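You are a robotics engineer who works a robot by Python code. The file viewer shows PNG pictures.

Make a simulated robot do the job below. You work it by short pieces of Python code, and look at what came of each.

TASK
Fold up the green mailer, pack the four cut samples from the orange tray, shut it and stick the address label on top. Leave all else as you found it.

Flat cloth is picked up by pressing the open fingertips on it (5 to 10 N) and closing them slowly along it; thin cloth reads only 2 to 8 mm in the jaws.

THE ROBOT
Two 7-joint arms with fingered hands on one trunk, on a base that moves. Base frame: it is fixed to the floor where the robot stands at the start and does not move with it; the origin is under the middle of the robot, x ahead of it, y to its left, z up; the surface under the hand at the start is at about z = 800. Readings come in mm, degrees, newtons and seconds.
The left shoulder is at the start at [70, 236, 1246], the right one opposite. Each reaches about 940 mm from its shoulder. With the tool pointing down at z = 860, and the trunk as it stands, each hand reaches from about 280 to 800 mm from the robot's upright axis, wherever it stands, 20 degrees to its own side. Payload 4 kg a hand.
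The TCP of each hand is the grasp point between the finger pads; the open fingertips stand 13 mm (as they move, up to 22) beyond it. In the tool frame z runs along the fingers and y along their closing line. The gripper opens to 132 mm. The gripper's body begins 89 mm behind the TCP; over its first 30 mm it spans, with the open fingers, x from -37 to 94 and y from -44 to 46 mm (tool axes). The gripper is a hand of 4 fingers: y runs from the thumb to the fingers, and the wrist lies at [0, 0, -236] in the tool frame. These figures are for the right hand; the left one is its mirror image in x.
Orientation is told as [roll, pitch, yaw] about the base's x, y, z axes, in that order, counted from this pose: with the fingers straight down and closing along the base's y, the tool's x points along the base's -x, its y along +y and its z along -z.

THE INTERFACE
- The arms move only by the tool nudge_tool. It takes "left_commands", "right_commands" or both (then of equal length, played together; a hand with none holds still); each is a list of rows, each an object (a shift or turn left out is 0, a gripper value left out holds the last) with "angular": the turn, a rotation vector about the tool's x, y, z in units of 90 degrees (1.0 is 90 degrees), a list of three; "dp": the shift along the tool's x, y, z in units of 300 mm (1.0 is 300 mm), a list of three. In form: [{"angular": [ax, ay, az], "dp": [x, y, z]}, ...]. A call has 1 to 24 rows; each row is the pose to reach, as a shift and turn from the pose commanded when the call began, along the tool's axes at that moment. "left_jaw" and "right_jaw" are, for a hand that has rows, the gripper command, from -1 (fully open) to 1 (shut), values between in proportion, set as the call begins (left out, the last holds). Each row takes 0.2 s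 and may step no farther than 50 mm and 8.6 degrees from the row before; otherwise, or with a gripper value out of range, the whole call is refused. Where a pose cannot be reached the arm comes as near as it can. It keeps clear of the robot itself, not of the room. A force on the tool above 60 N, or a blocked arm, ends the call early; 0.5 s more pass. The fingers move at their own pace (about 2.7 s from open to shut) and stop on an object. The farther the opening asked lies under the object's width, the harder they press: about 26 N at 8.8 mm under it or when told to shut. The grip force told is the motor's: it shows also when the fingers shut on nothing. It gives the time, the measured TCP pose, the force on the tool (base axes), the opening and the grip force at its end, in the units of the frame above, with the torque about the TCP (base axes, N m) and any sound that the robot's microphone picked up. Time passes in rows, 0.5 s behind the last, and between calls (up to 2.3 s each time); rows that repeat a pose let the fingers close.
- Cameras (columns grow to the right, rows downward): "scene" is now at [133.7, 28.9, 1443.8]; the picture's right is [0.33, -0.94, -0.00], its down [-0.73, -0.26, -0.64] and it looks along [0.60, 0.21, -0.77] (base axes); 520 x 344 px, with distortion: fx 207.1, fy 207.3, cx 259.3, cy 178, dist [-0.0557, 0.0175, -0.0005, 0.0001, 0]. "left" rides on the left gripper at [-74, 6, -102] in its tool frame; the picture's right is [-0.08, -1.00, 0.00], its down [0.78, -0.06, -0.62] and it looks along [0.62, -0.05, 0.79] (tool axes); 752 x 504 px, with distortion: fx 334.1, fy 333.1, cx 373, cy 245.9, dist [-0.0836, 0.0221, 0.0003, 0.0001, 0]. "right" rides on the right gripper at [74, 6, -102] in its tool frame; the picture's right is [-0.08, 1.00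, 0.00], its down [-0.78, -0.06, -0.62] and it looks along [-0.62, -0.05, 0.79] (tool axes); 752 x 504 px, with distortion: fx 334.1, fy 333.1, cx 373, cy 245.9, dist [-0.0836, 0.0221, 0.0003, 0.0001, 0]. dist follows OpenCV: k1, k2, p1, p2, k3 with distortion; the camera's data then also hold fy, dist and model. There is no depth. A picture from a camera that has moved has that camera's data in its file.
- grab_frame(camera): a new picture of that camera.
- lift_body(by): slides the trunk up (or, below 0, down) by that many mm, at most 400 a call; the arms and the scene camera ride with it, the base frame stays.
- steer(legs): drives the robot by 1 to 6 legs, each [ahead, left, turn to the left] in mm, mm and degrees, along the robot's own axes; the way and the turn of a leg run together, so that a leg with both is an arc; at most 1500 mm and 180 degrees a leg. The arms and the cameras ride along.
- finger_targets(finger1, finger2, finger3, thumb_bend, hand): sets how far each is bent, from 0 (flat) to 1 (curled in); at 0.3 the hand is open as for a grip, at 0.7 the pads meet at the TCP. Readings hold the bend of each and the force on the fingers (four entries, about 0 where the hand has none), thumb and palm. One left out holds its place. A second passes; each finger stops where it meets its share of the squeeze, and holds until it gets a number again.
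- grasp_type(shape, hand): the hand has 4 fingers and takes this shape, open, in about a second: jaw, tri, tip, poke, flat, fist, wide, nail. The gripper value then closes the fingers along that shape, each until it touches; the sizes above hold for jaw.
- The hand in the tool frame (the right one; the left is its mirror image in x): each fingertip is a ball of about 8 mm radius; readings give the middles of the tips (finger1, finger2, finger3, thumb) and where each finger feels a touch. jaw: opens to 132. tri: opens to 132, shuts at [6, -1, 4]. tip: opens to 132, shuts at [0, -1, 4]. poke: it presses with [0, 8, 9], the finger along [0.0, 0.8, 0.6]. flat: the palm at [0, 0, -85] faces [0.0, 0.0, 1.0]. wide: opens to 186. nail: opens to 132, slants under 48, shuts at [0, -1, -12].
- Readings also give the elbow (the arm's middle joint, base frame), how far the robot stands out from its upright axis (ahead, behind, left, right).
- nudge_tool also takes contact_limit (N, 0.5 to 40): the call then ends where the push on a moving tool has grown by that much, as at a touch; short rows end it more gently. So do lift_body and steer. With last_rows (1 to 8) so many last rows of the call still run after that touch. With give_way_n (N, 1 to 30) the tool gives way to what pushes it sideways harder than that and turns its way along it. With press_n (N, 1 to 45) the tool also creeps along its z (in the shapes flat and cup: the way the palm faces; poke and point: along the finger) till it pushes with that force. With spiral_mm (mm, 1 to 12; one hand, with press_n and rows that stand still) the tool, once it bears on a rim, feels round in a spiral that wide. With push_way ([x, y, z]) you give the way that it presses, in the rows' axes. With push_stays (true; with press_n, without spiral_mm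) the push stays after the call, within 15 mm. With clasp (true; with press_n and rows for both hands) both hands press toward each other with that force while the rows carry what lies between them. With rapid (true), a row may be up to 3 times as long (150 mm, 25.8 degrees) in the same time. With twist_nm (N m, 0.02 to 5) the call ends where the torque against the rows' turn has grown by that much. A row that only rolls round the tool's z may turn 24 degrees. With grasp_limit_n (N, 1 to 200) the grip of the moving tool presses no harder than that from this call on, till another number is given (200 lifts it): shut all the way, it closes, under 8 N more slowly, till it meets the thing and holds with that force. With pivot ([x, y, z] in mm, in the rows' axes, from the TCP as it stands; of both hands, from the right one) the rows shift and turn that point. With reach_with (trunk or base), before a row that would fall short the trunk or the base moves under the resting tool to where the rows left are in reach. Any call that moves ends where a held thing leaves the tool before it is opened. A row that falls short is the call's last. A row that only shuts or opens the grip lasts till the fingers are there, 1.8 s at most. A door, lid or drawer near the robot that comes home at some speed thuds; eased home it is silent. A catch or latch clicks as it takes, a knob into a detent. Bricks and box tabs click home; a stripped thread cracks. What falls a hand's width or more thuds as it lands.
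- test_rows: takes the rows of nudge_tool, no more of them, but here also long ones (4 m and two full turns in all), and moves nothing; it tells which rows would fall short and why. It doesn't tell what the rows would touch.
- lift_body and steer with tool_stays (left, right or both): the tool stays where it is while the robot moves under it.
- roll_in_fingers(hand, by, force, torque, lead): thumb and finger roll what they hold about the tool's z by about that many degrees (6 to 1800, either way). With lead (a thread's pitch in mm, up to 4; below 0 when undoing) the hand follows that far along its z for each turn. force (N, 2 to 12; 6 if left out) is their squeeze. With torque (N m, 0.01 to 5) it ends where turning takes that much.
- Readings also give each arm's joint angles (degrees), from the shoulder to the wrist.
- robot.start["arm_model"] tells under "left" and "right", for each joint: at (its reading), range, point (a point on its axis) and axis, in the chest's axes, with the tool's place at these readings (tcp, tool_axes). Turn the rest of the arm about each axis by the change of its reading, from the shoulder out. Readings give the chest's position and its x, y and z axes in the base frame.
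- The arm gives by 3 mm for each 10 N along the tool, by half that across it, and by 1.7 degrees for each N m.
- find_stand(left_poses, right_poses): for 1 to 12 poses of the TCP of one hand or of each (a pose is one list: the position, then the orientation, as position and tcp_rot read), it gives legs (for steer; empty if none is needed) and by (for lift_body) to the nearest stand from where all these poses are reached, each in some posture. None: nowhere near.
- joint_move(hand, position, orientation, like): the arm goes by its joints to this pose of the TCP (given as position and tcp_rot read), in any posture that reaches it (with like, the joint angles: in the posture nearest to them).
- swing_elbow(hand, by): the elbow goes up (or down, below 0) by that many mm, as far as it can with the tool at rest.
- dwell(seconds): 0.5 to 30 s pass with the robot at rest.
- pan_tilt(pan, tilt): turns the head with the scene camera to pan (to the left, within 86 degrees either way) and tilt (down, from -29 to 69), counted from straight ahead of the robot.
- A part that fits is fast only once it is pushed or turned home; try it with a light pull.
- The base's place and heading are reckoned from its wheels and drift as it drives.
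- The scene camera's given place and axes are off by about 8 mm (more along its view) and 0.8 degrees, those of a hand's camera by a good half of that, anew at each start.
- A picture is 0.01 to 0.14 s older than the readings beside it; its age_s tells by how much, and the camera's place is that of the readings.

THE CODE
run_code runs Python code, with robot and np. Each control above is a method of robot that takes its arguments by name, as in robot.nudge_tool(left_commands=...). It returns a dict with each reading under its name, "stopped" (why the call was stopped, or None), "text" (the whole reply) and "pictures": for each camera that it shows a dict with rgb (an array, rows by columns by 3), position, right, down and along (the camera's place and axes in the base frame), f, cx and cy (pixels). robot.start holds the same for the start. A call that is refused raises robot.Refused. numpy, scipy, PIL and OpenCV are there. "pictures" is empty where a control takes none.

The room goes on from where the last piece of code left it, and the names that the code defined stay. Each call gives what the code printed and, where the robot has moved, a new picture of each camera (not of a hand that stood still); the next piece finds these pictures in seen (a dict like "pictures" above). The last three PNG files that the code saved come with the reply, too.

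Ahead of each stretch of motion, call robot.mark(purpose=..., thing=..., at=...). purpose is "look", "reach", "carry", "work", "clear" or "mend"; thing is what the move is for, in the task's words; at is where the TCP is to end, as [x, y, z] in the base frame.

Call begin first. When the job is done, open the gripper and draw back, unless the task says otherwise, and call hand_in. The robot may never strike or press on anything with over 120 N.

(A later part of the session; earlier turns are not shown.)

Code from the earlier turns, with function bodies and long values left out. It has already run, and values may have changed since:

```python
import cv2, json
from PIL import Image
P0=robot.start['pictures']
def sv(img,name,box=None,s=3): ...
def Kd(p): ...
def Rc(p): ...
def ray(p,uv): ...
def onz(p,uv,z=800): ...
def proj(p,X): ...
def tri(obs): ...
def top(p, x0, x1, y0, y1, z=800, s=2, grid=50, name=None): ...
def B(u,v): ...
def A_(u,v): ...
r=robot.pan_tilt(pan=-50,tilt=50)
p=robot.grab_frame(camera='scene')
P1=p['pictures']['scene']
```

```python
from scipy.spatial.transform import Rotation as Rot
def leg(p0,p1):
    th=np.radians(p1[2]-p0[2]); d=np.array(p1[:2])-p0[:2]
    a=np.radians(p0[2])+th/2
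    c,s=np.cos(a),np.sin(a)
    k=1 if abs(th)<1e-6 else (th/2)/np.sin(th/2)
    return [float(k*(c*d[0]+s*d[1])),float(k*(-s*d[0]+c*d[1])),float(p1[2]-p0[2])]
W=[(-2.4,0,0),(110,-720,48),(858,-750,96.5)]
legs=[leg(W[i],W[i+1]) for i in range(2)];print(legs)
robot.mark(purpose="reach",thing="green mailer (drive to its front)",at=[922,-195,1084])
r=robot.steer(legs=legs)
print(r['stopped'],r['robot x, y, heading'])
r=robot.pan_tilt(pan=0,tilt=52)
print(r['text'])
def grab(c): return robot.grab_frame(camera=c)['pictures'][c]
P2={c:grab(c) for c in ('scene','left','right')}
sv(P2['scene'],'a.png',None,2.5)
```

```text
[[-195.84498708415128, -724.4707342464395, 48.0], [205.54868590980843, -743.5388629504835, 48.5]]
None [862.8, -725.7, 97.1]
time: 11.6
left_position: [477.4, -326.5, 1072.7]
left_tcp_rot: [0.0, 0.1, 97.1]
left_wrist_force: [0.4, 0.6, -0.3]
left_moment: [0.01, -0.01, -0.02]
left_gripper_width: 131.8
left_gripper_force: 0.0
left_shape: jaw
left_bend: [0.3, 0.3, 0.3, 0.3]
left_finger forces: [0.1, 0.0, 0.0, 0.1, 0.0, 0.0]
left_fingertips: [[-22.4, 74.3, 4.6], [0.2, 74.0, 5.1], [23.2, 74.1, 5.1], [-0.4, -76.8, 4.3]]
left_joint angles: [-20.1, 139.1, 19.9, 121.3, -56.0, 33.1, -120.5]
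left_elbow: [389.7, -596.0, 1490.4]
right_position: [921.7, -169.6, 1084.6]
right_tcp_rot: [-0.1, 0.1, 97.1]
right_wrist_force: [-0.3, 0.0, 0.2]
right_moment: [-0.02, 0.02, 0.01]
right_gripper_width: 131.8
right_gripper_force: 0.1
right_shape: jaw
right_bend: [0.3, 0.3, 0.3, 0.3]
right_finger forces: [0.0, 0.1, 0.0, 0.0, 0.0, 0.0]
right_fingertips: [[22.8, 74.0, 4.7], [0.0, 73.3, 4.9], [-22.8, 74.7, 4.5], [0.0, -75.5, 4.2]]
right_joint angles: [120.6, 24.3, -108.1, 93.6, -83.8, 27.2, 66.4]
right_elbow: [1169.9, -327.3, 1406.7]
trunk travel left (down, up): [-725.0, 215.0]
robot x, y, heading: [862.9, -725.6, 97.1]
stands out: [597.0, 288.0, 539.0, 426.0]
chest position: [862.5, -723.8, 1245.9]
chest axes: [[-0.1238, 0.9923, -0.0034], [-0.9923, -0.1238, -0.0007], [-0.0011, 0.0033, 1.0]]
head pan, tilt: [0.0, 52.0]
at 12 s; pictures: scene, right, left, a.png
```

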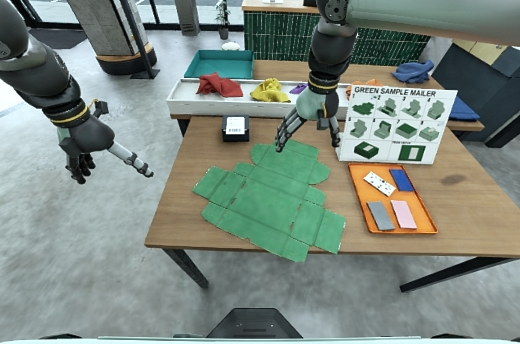

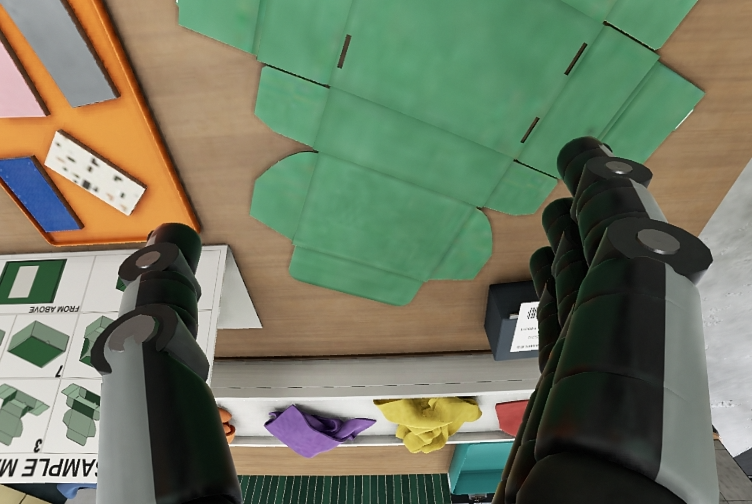

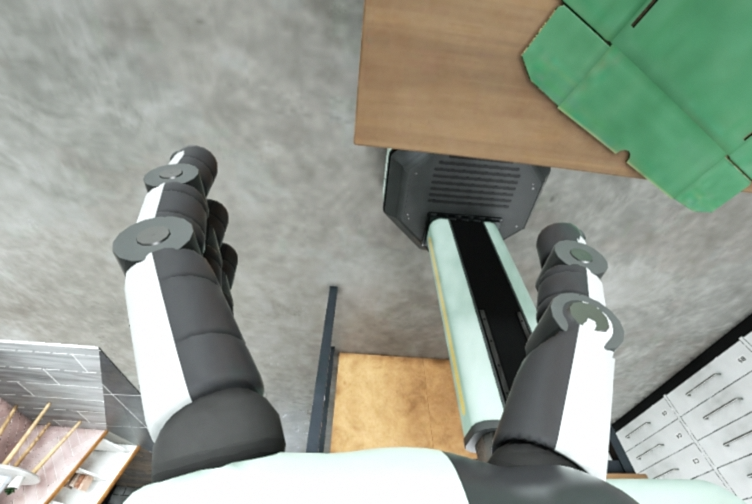

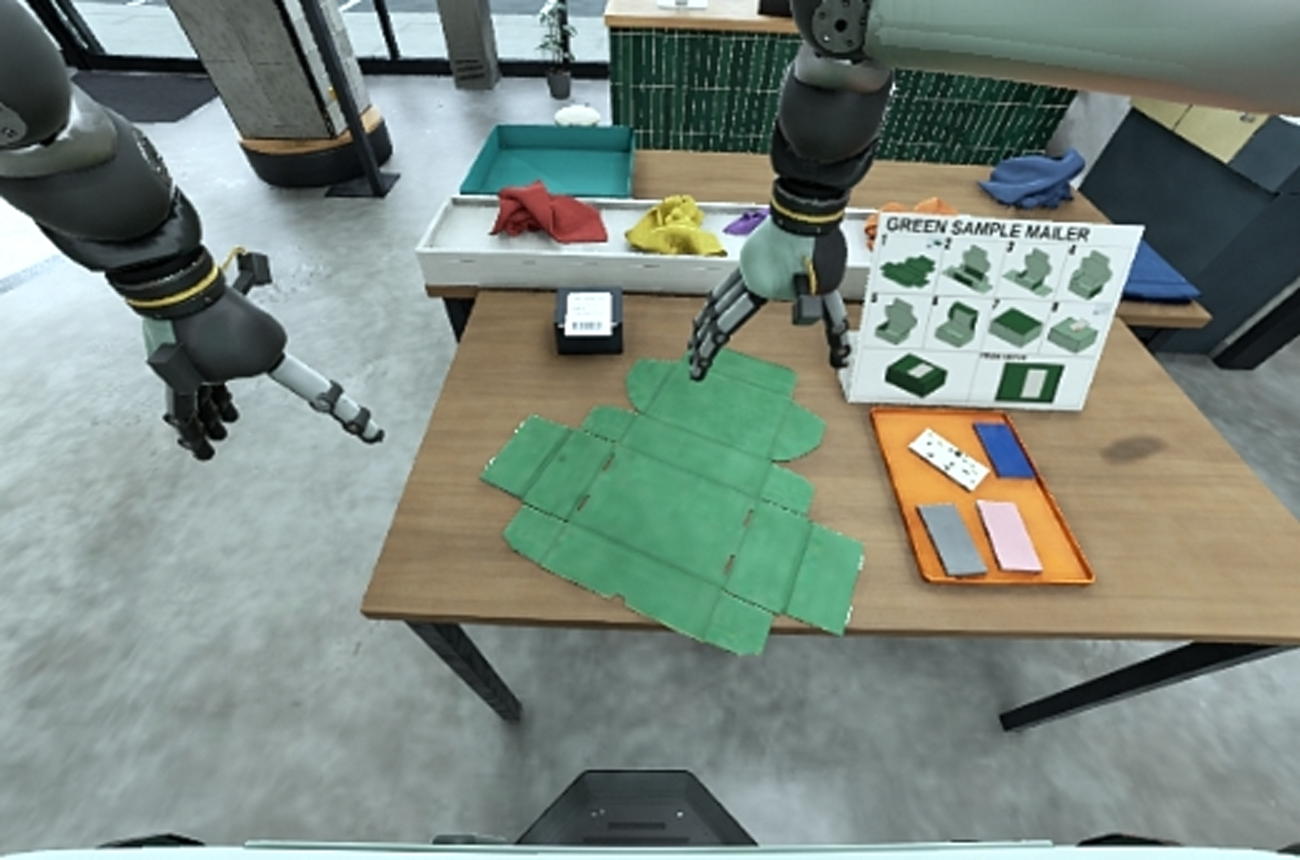

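```python
def avg(c,n=8):
    ps=[grab(c) for i in range(n)]
    p=dict(ps[-1]);p['rgb']=np.mean([q['rgb'].astype(float) for q in ps],0).round().astype(np.uint8);return p
P2={c:avg(c) for c in ('scene','left','right')}
sv(P2['scene'],'a.png',(330,78,465,170),10)
sv(P2['right']['rgb'][::-1,::-1],'b.png',(500,0,752,280),4.5)
sv(P2['left'],'c.png',(490,0,752,230),5)
```

```text
at 12 s; pictures: a.png, b.png, c.png
```

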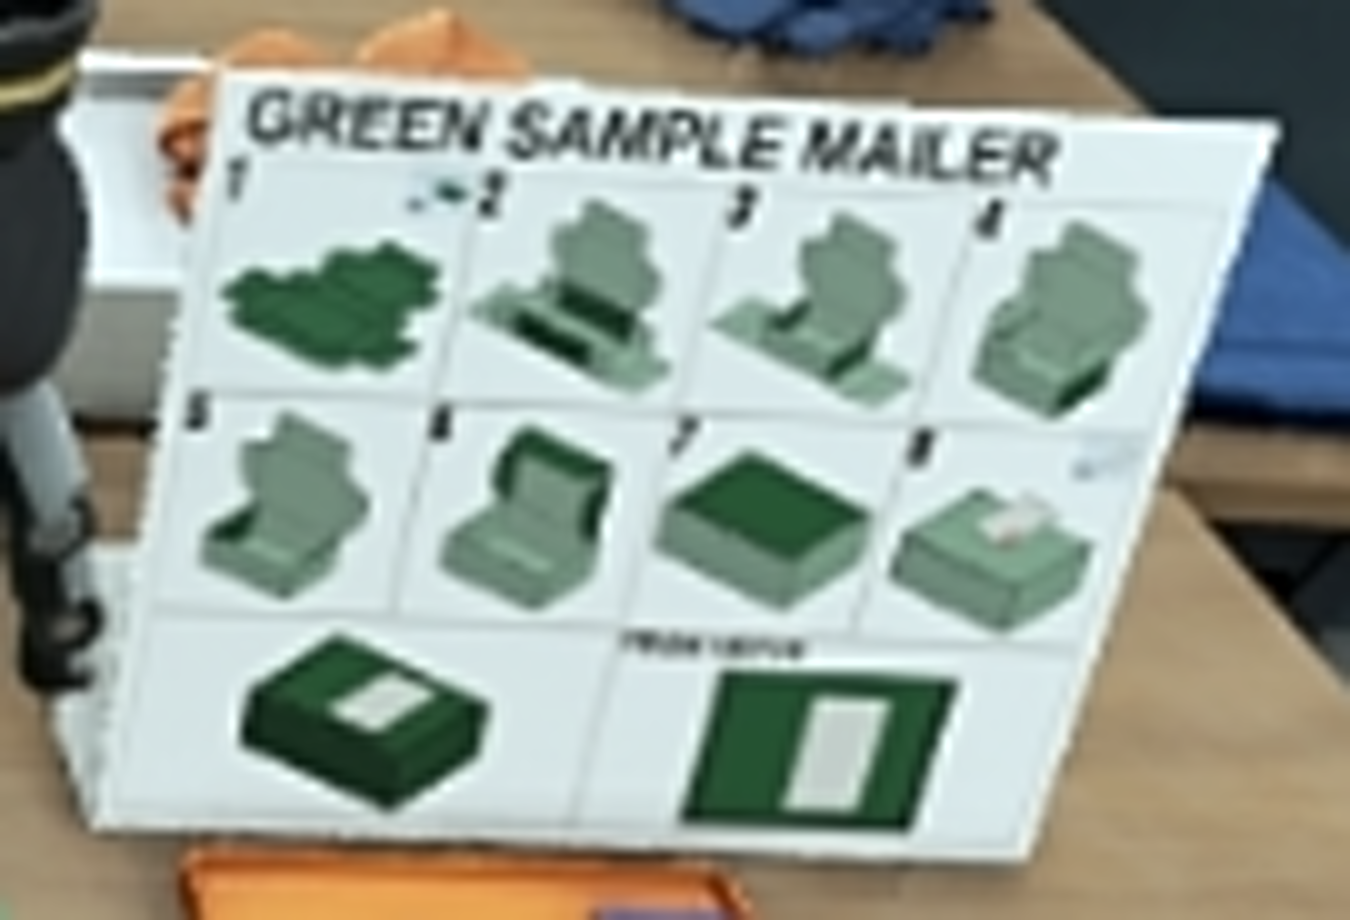

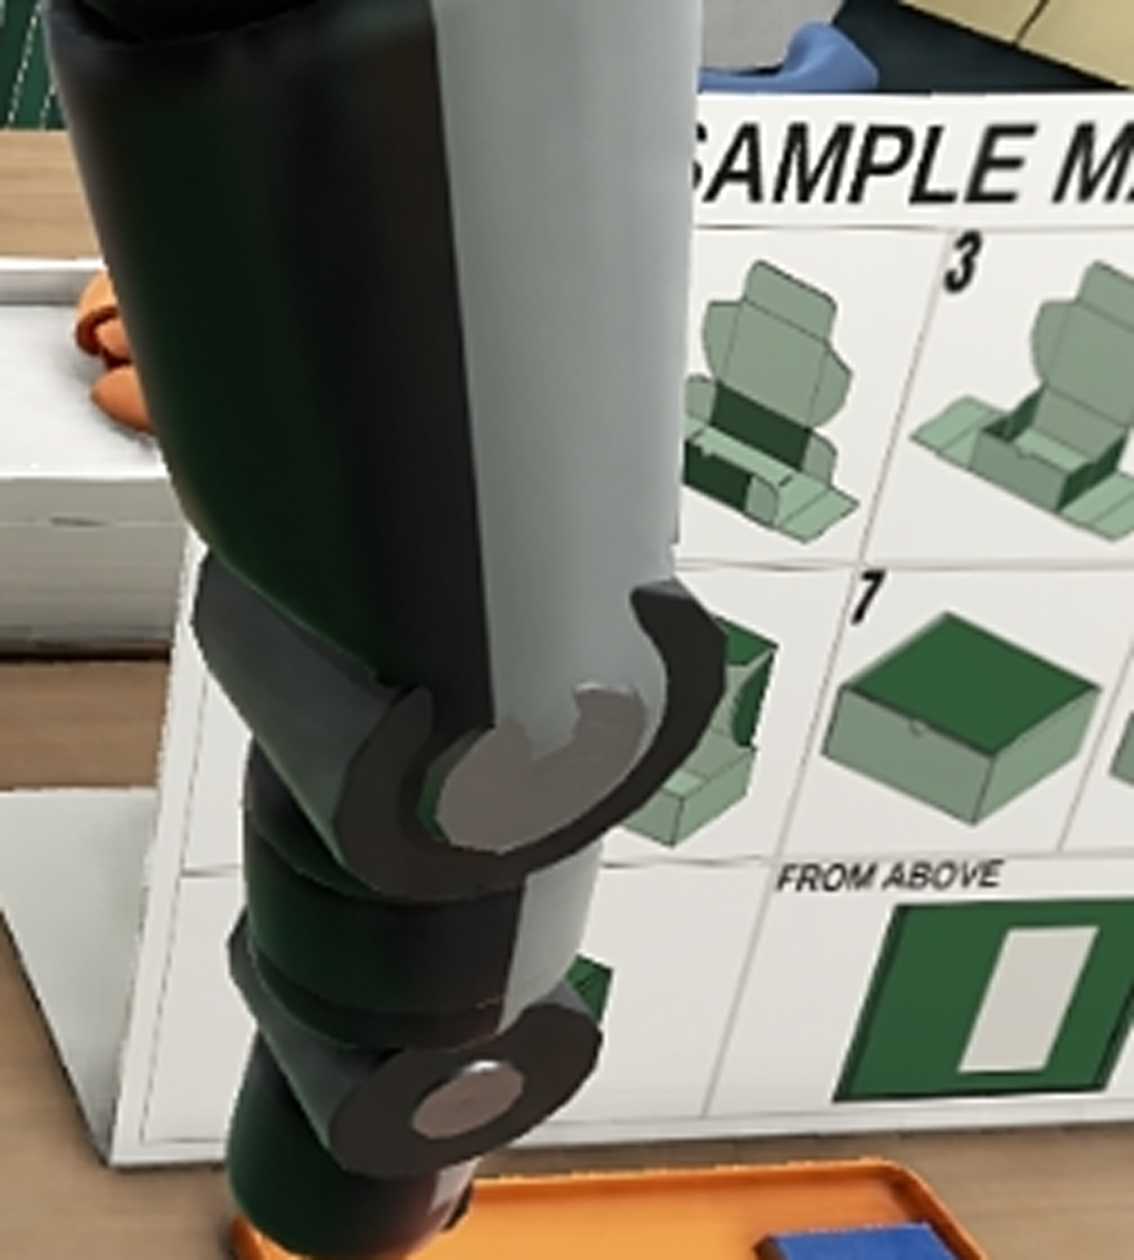

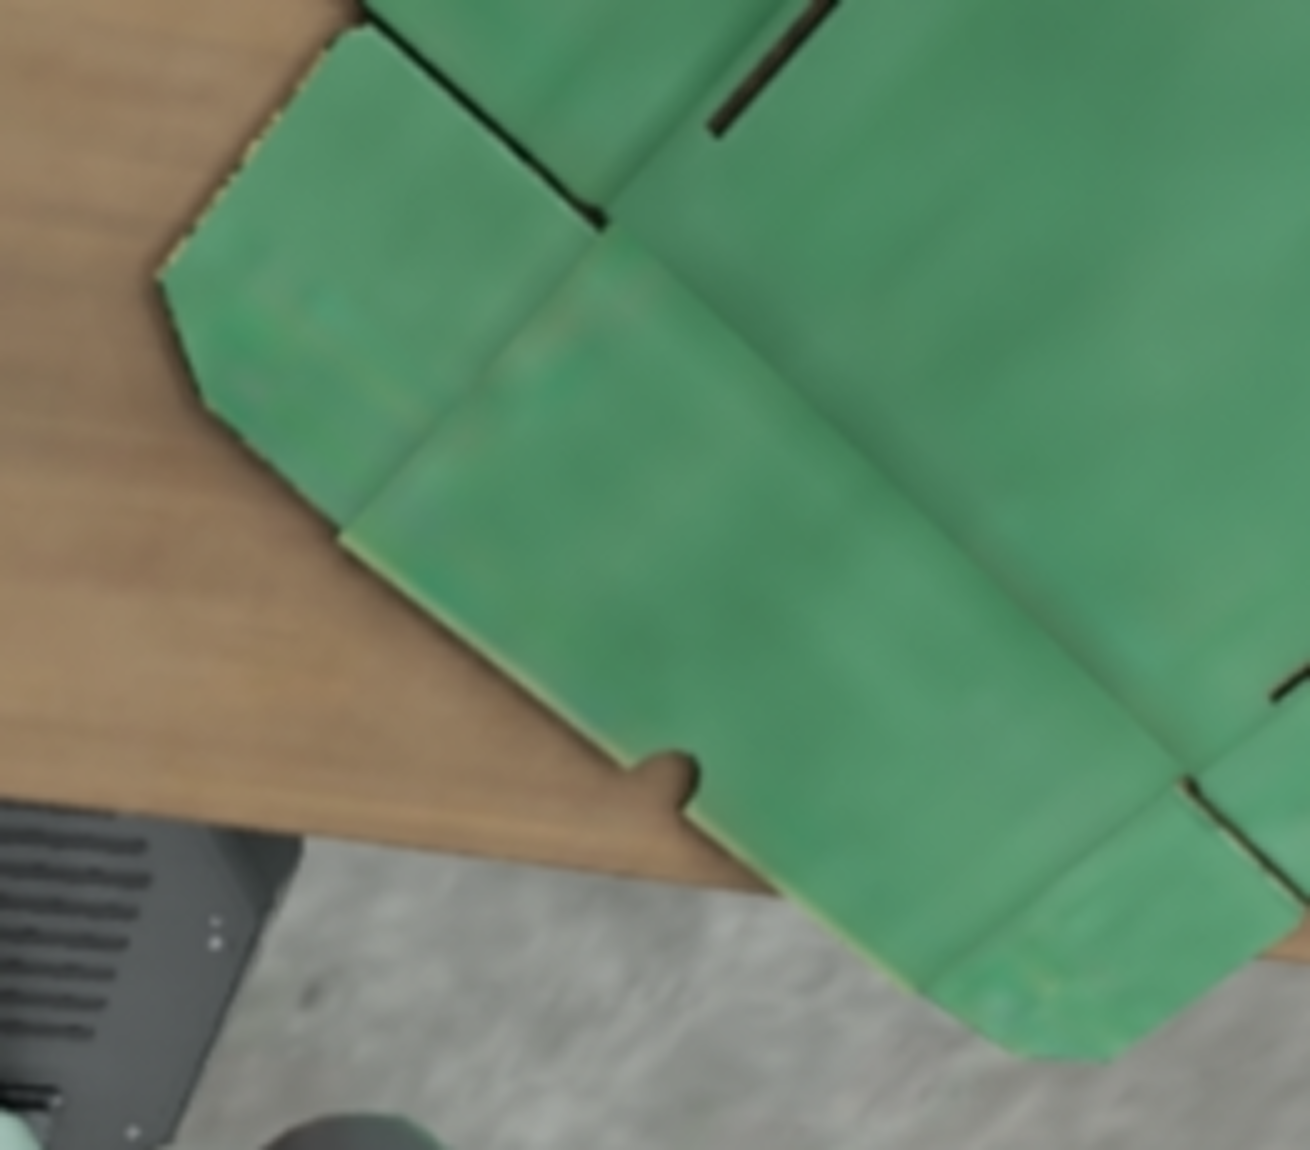

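```python
H0=np.radians(97.1);O0=np.array([862.9,-725.6,0])
RT=np.array([[np.sin(H0),-np.cos(H0),0],[np.cos(H0),np.sin(H0),0],[0,0,1]]) # rows: T axes in base
def b2t(X): return (np.array(X,float)-O0)@RT.T
def t2b(X): return np.array(X,float)@RT+O0
def camT(p):
    q=dict(p);q['position']=b2t(p['position'])
    for k in('right','down','along'): q[k]=RT@np.array(p[k])
    return q
Q2={c:camT(p) for c,p in P2.items()}
top(Q2['right'],-400,500,300,1050,s=1.6,name='a.png')
top(Q2['scene'],-400,500,300,1050,s=1.6,name='b.png')
top(Q2['left'],-450,150,250,650,s=1.6,name='c.png');
```

```text
at 12 s; pictures: a.png, b.png, c.png
```

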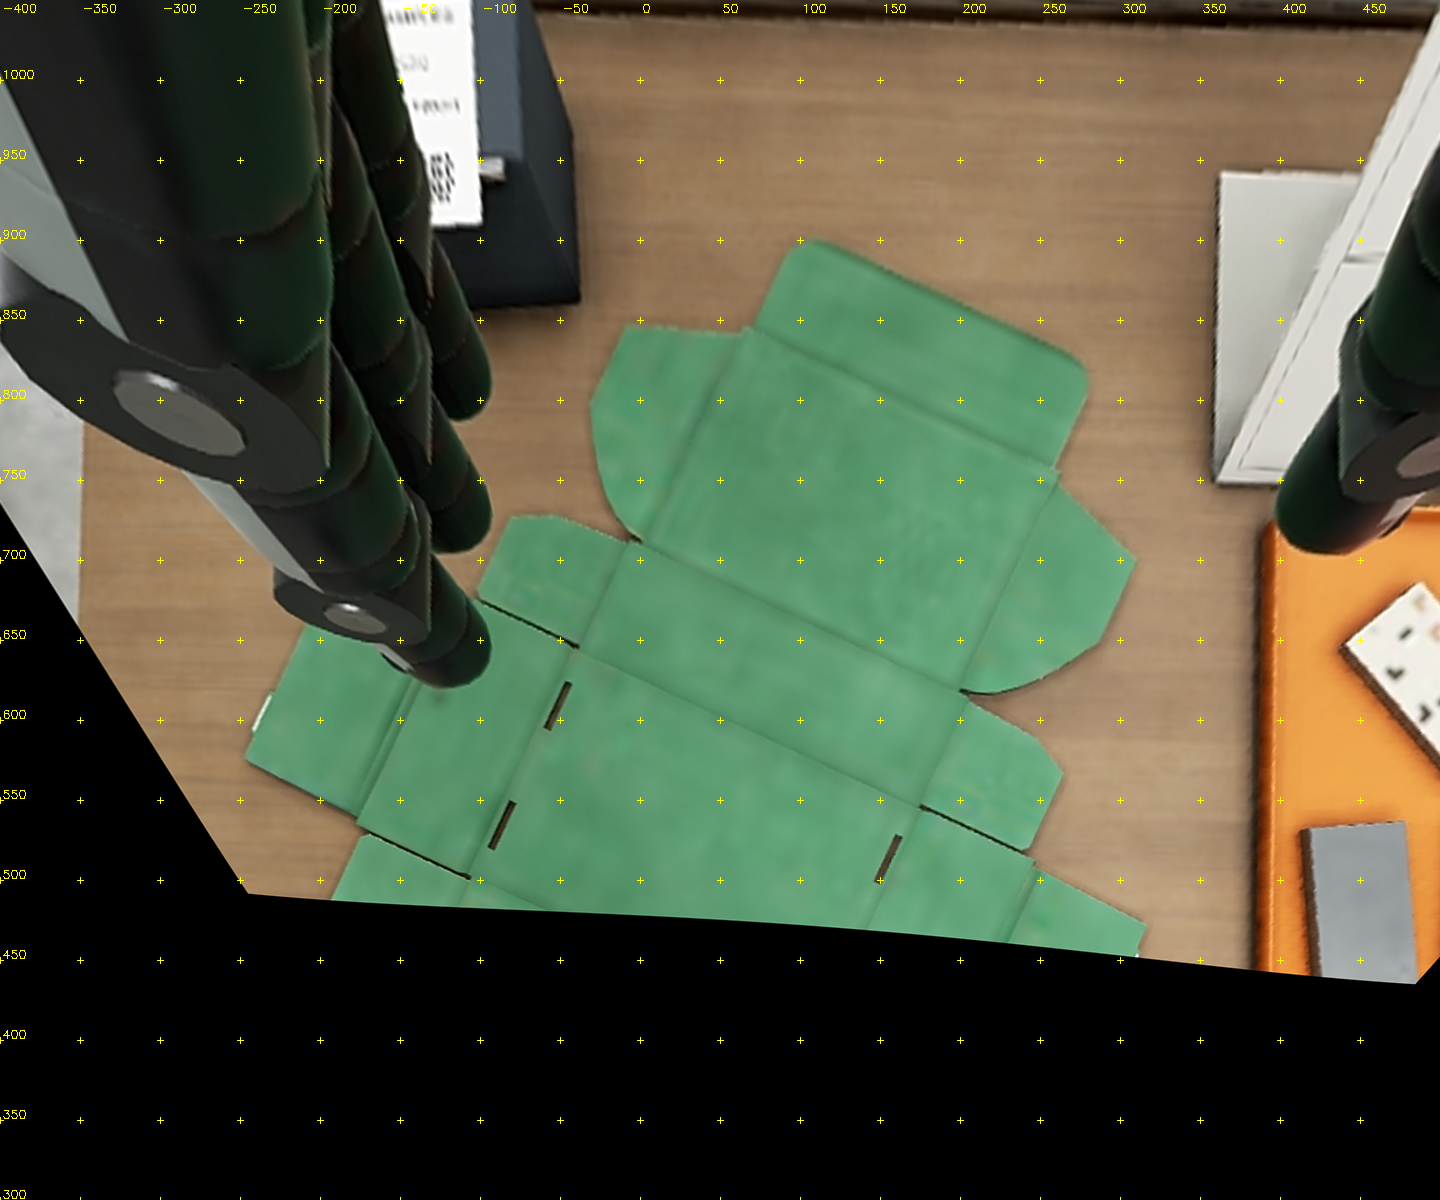

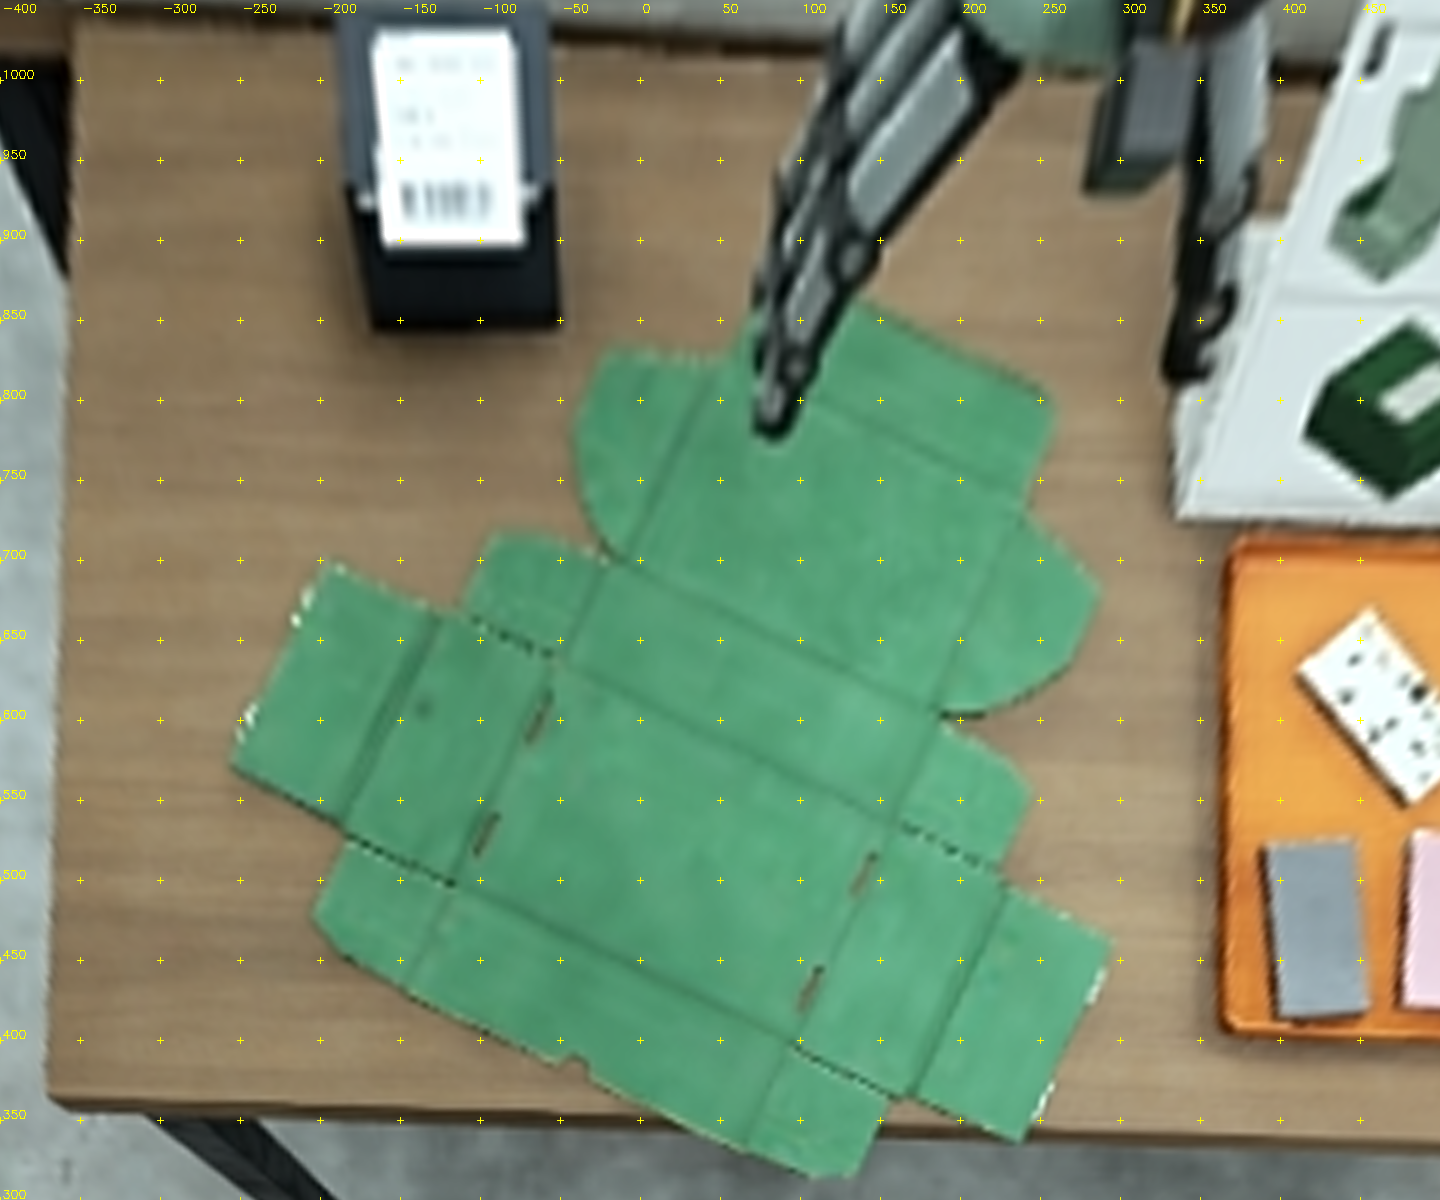

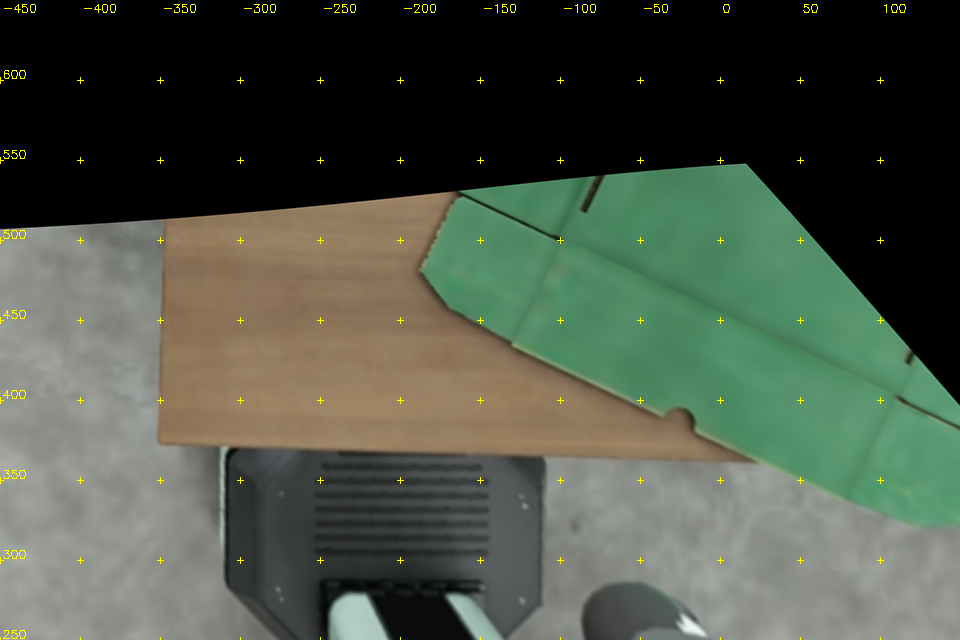

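```python
def Rz(a):
    a=np.radians(a);return np.array([[np.cos(a),-np.sin(a),0],[np.sin(a),np.cos(a),0],[0,0,1]])
def Rx(a): return Rot.from_euler('x',a,degrees=True).as_matrix()
def Ry(a): return Rot.from_euler('y',a,degrees=True).as_matrix()
def camF(p,o,R):
    q=dict(p);q['position']=(np.array(p['position'])-o)@R
    for k in('right','down','along'): q[k]=np.array(p[k])@R
    return q
ob=np.array([36,523,0.]);ab=-24.9
top(camF(Q2['right'],ob,Rz(ab)),-300,300,-100,390,z=803,s=2.4,grid=20,name='a.png')
top(camF(Q2['left'],ob,Rz(ab)),-220,220,-170,0,z=803,s=3,grid=20,name='b.png')
top(camF(P0['right'],np.array([796,-193,0.]),Rz(-16.6)),-300,300,-170,200,z=803,s=2.4,grid=20,name='c.png');
```

```text
at 12 s; pictures: a.png, b.png, c.png
```

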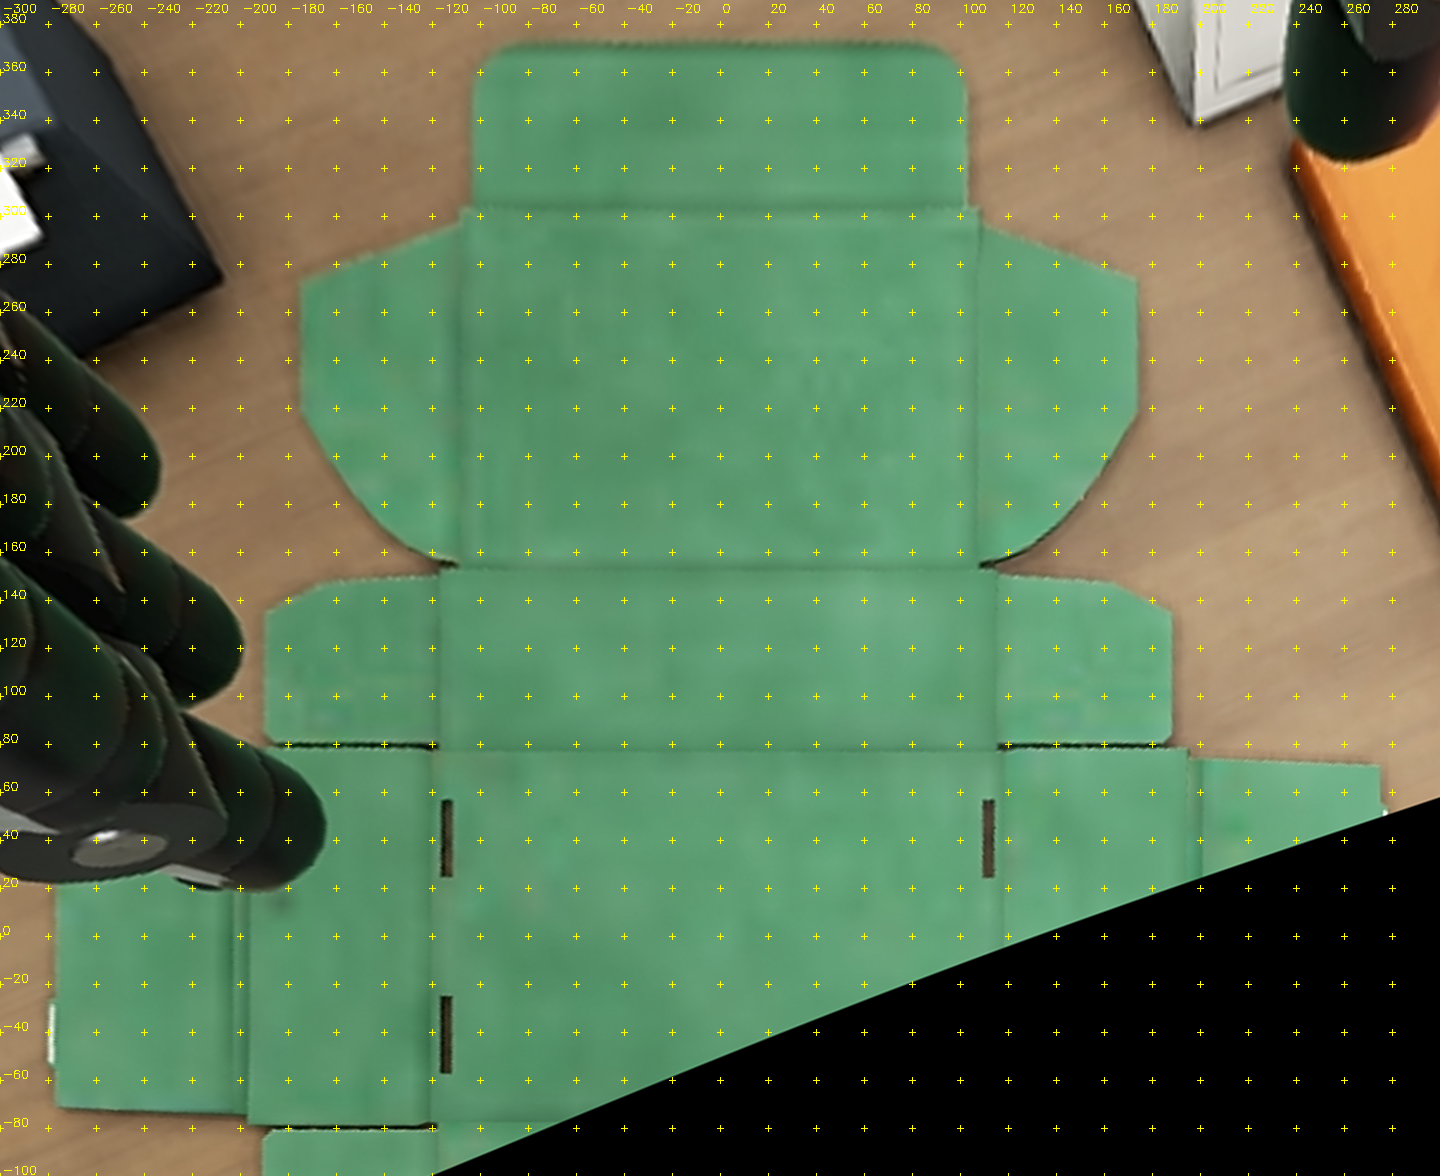

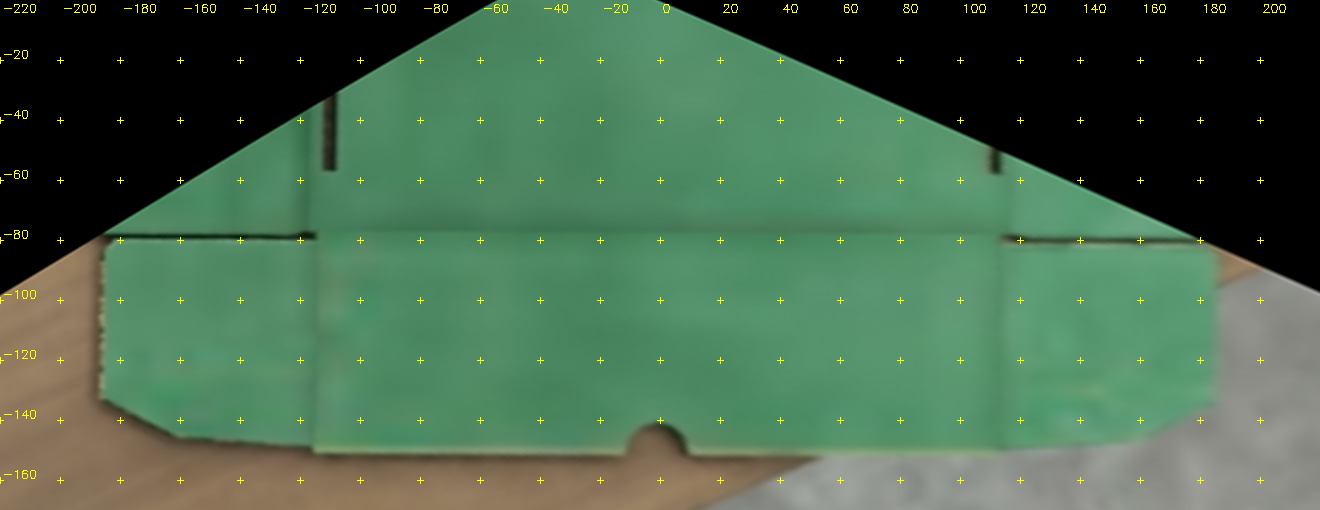

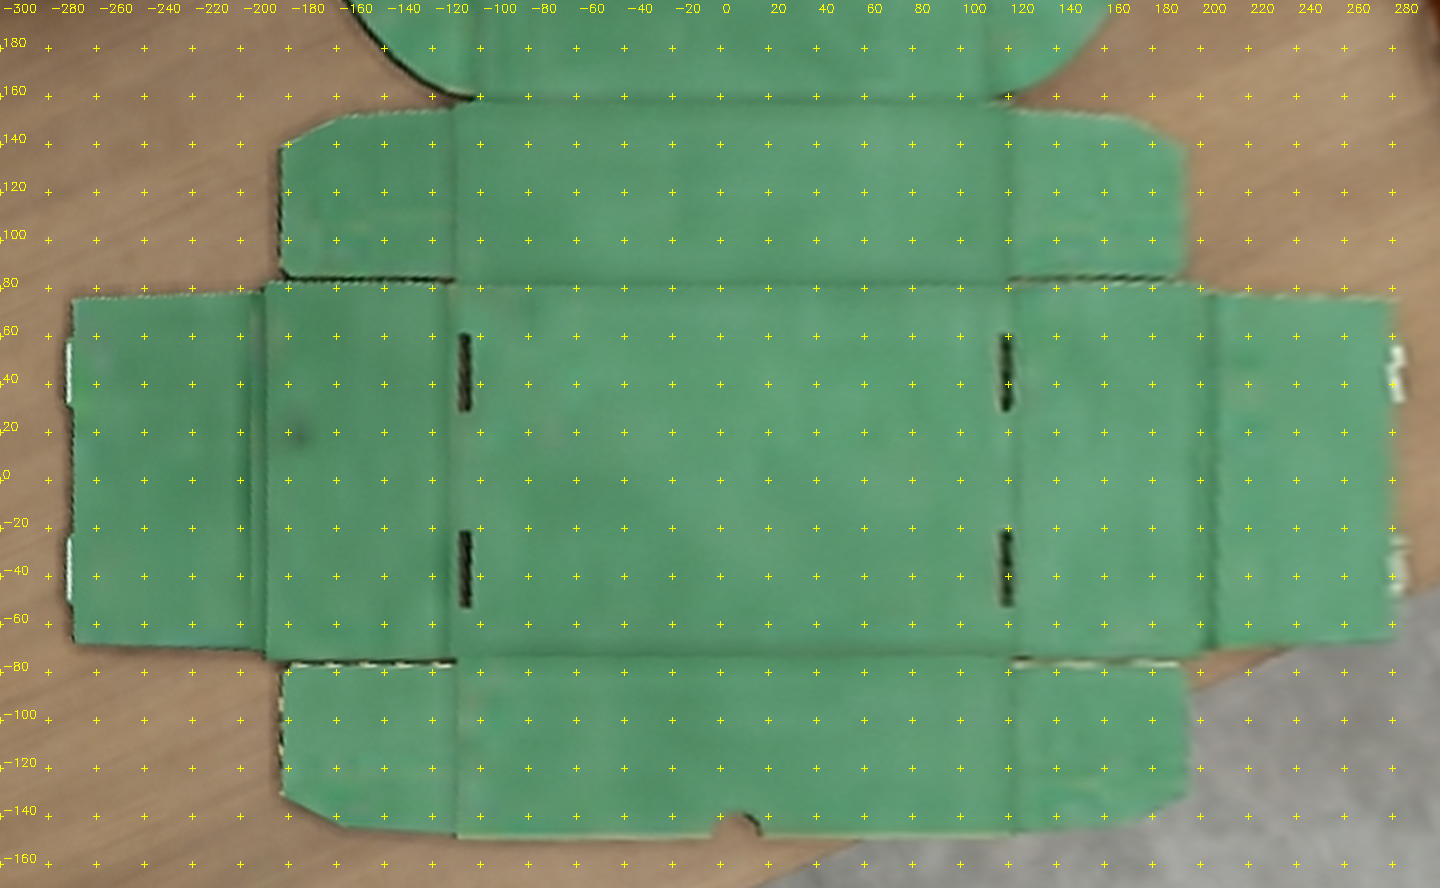

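```python
def gam(im,g=0.5): return (255*(im/255.)**g).astype(np.uint8)
a=cv2.resize(gam(P2['left']['rgb'][200:320,510:640]),None,fx=6,fy=6,interpolation=cv2.INTER_CUBIC)
b=cv2.resize(gam(P2['right']['rgb'][200:320,100:230]),None,fx=6,fy=6,interpolation=cv2.INTER_CUBIC)
Image.fromarray(np.hstack([a,b])).save('a.png')
sv(gam(P2['scene']['rgb'],0.7),'b.png',(0,40,180,200),7)
sv(gam(P2['scene']['rgb'],0.7),'c.png',(255,20,375,165),8)
```

```text
at 12 s; pictures: a.png, b.png, c.png
```

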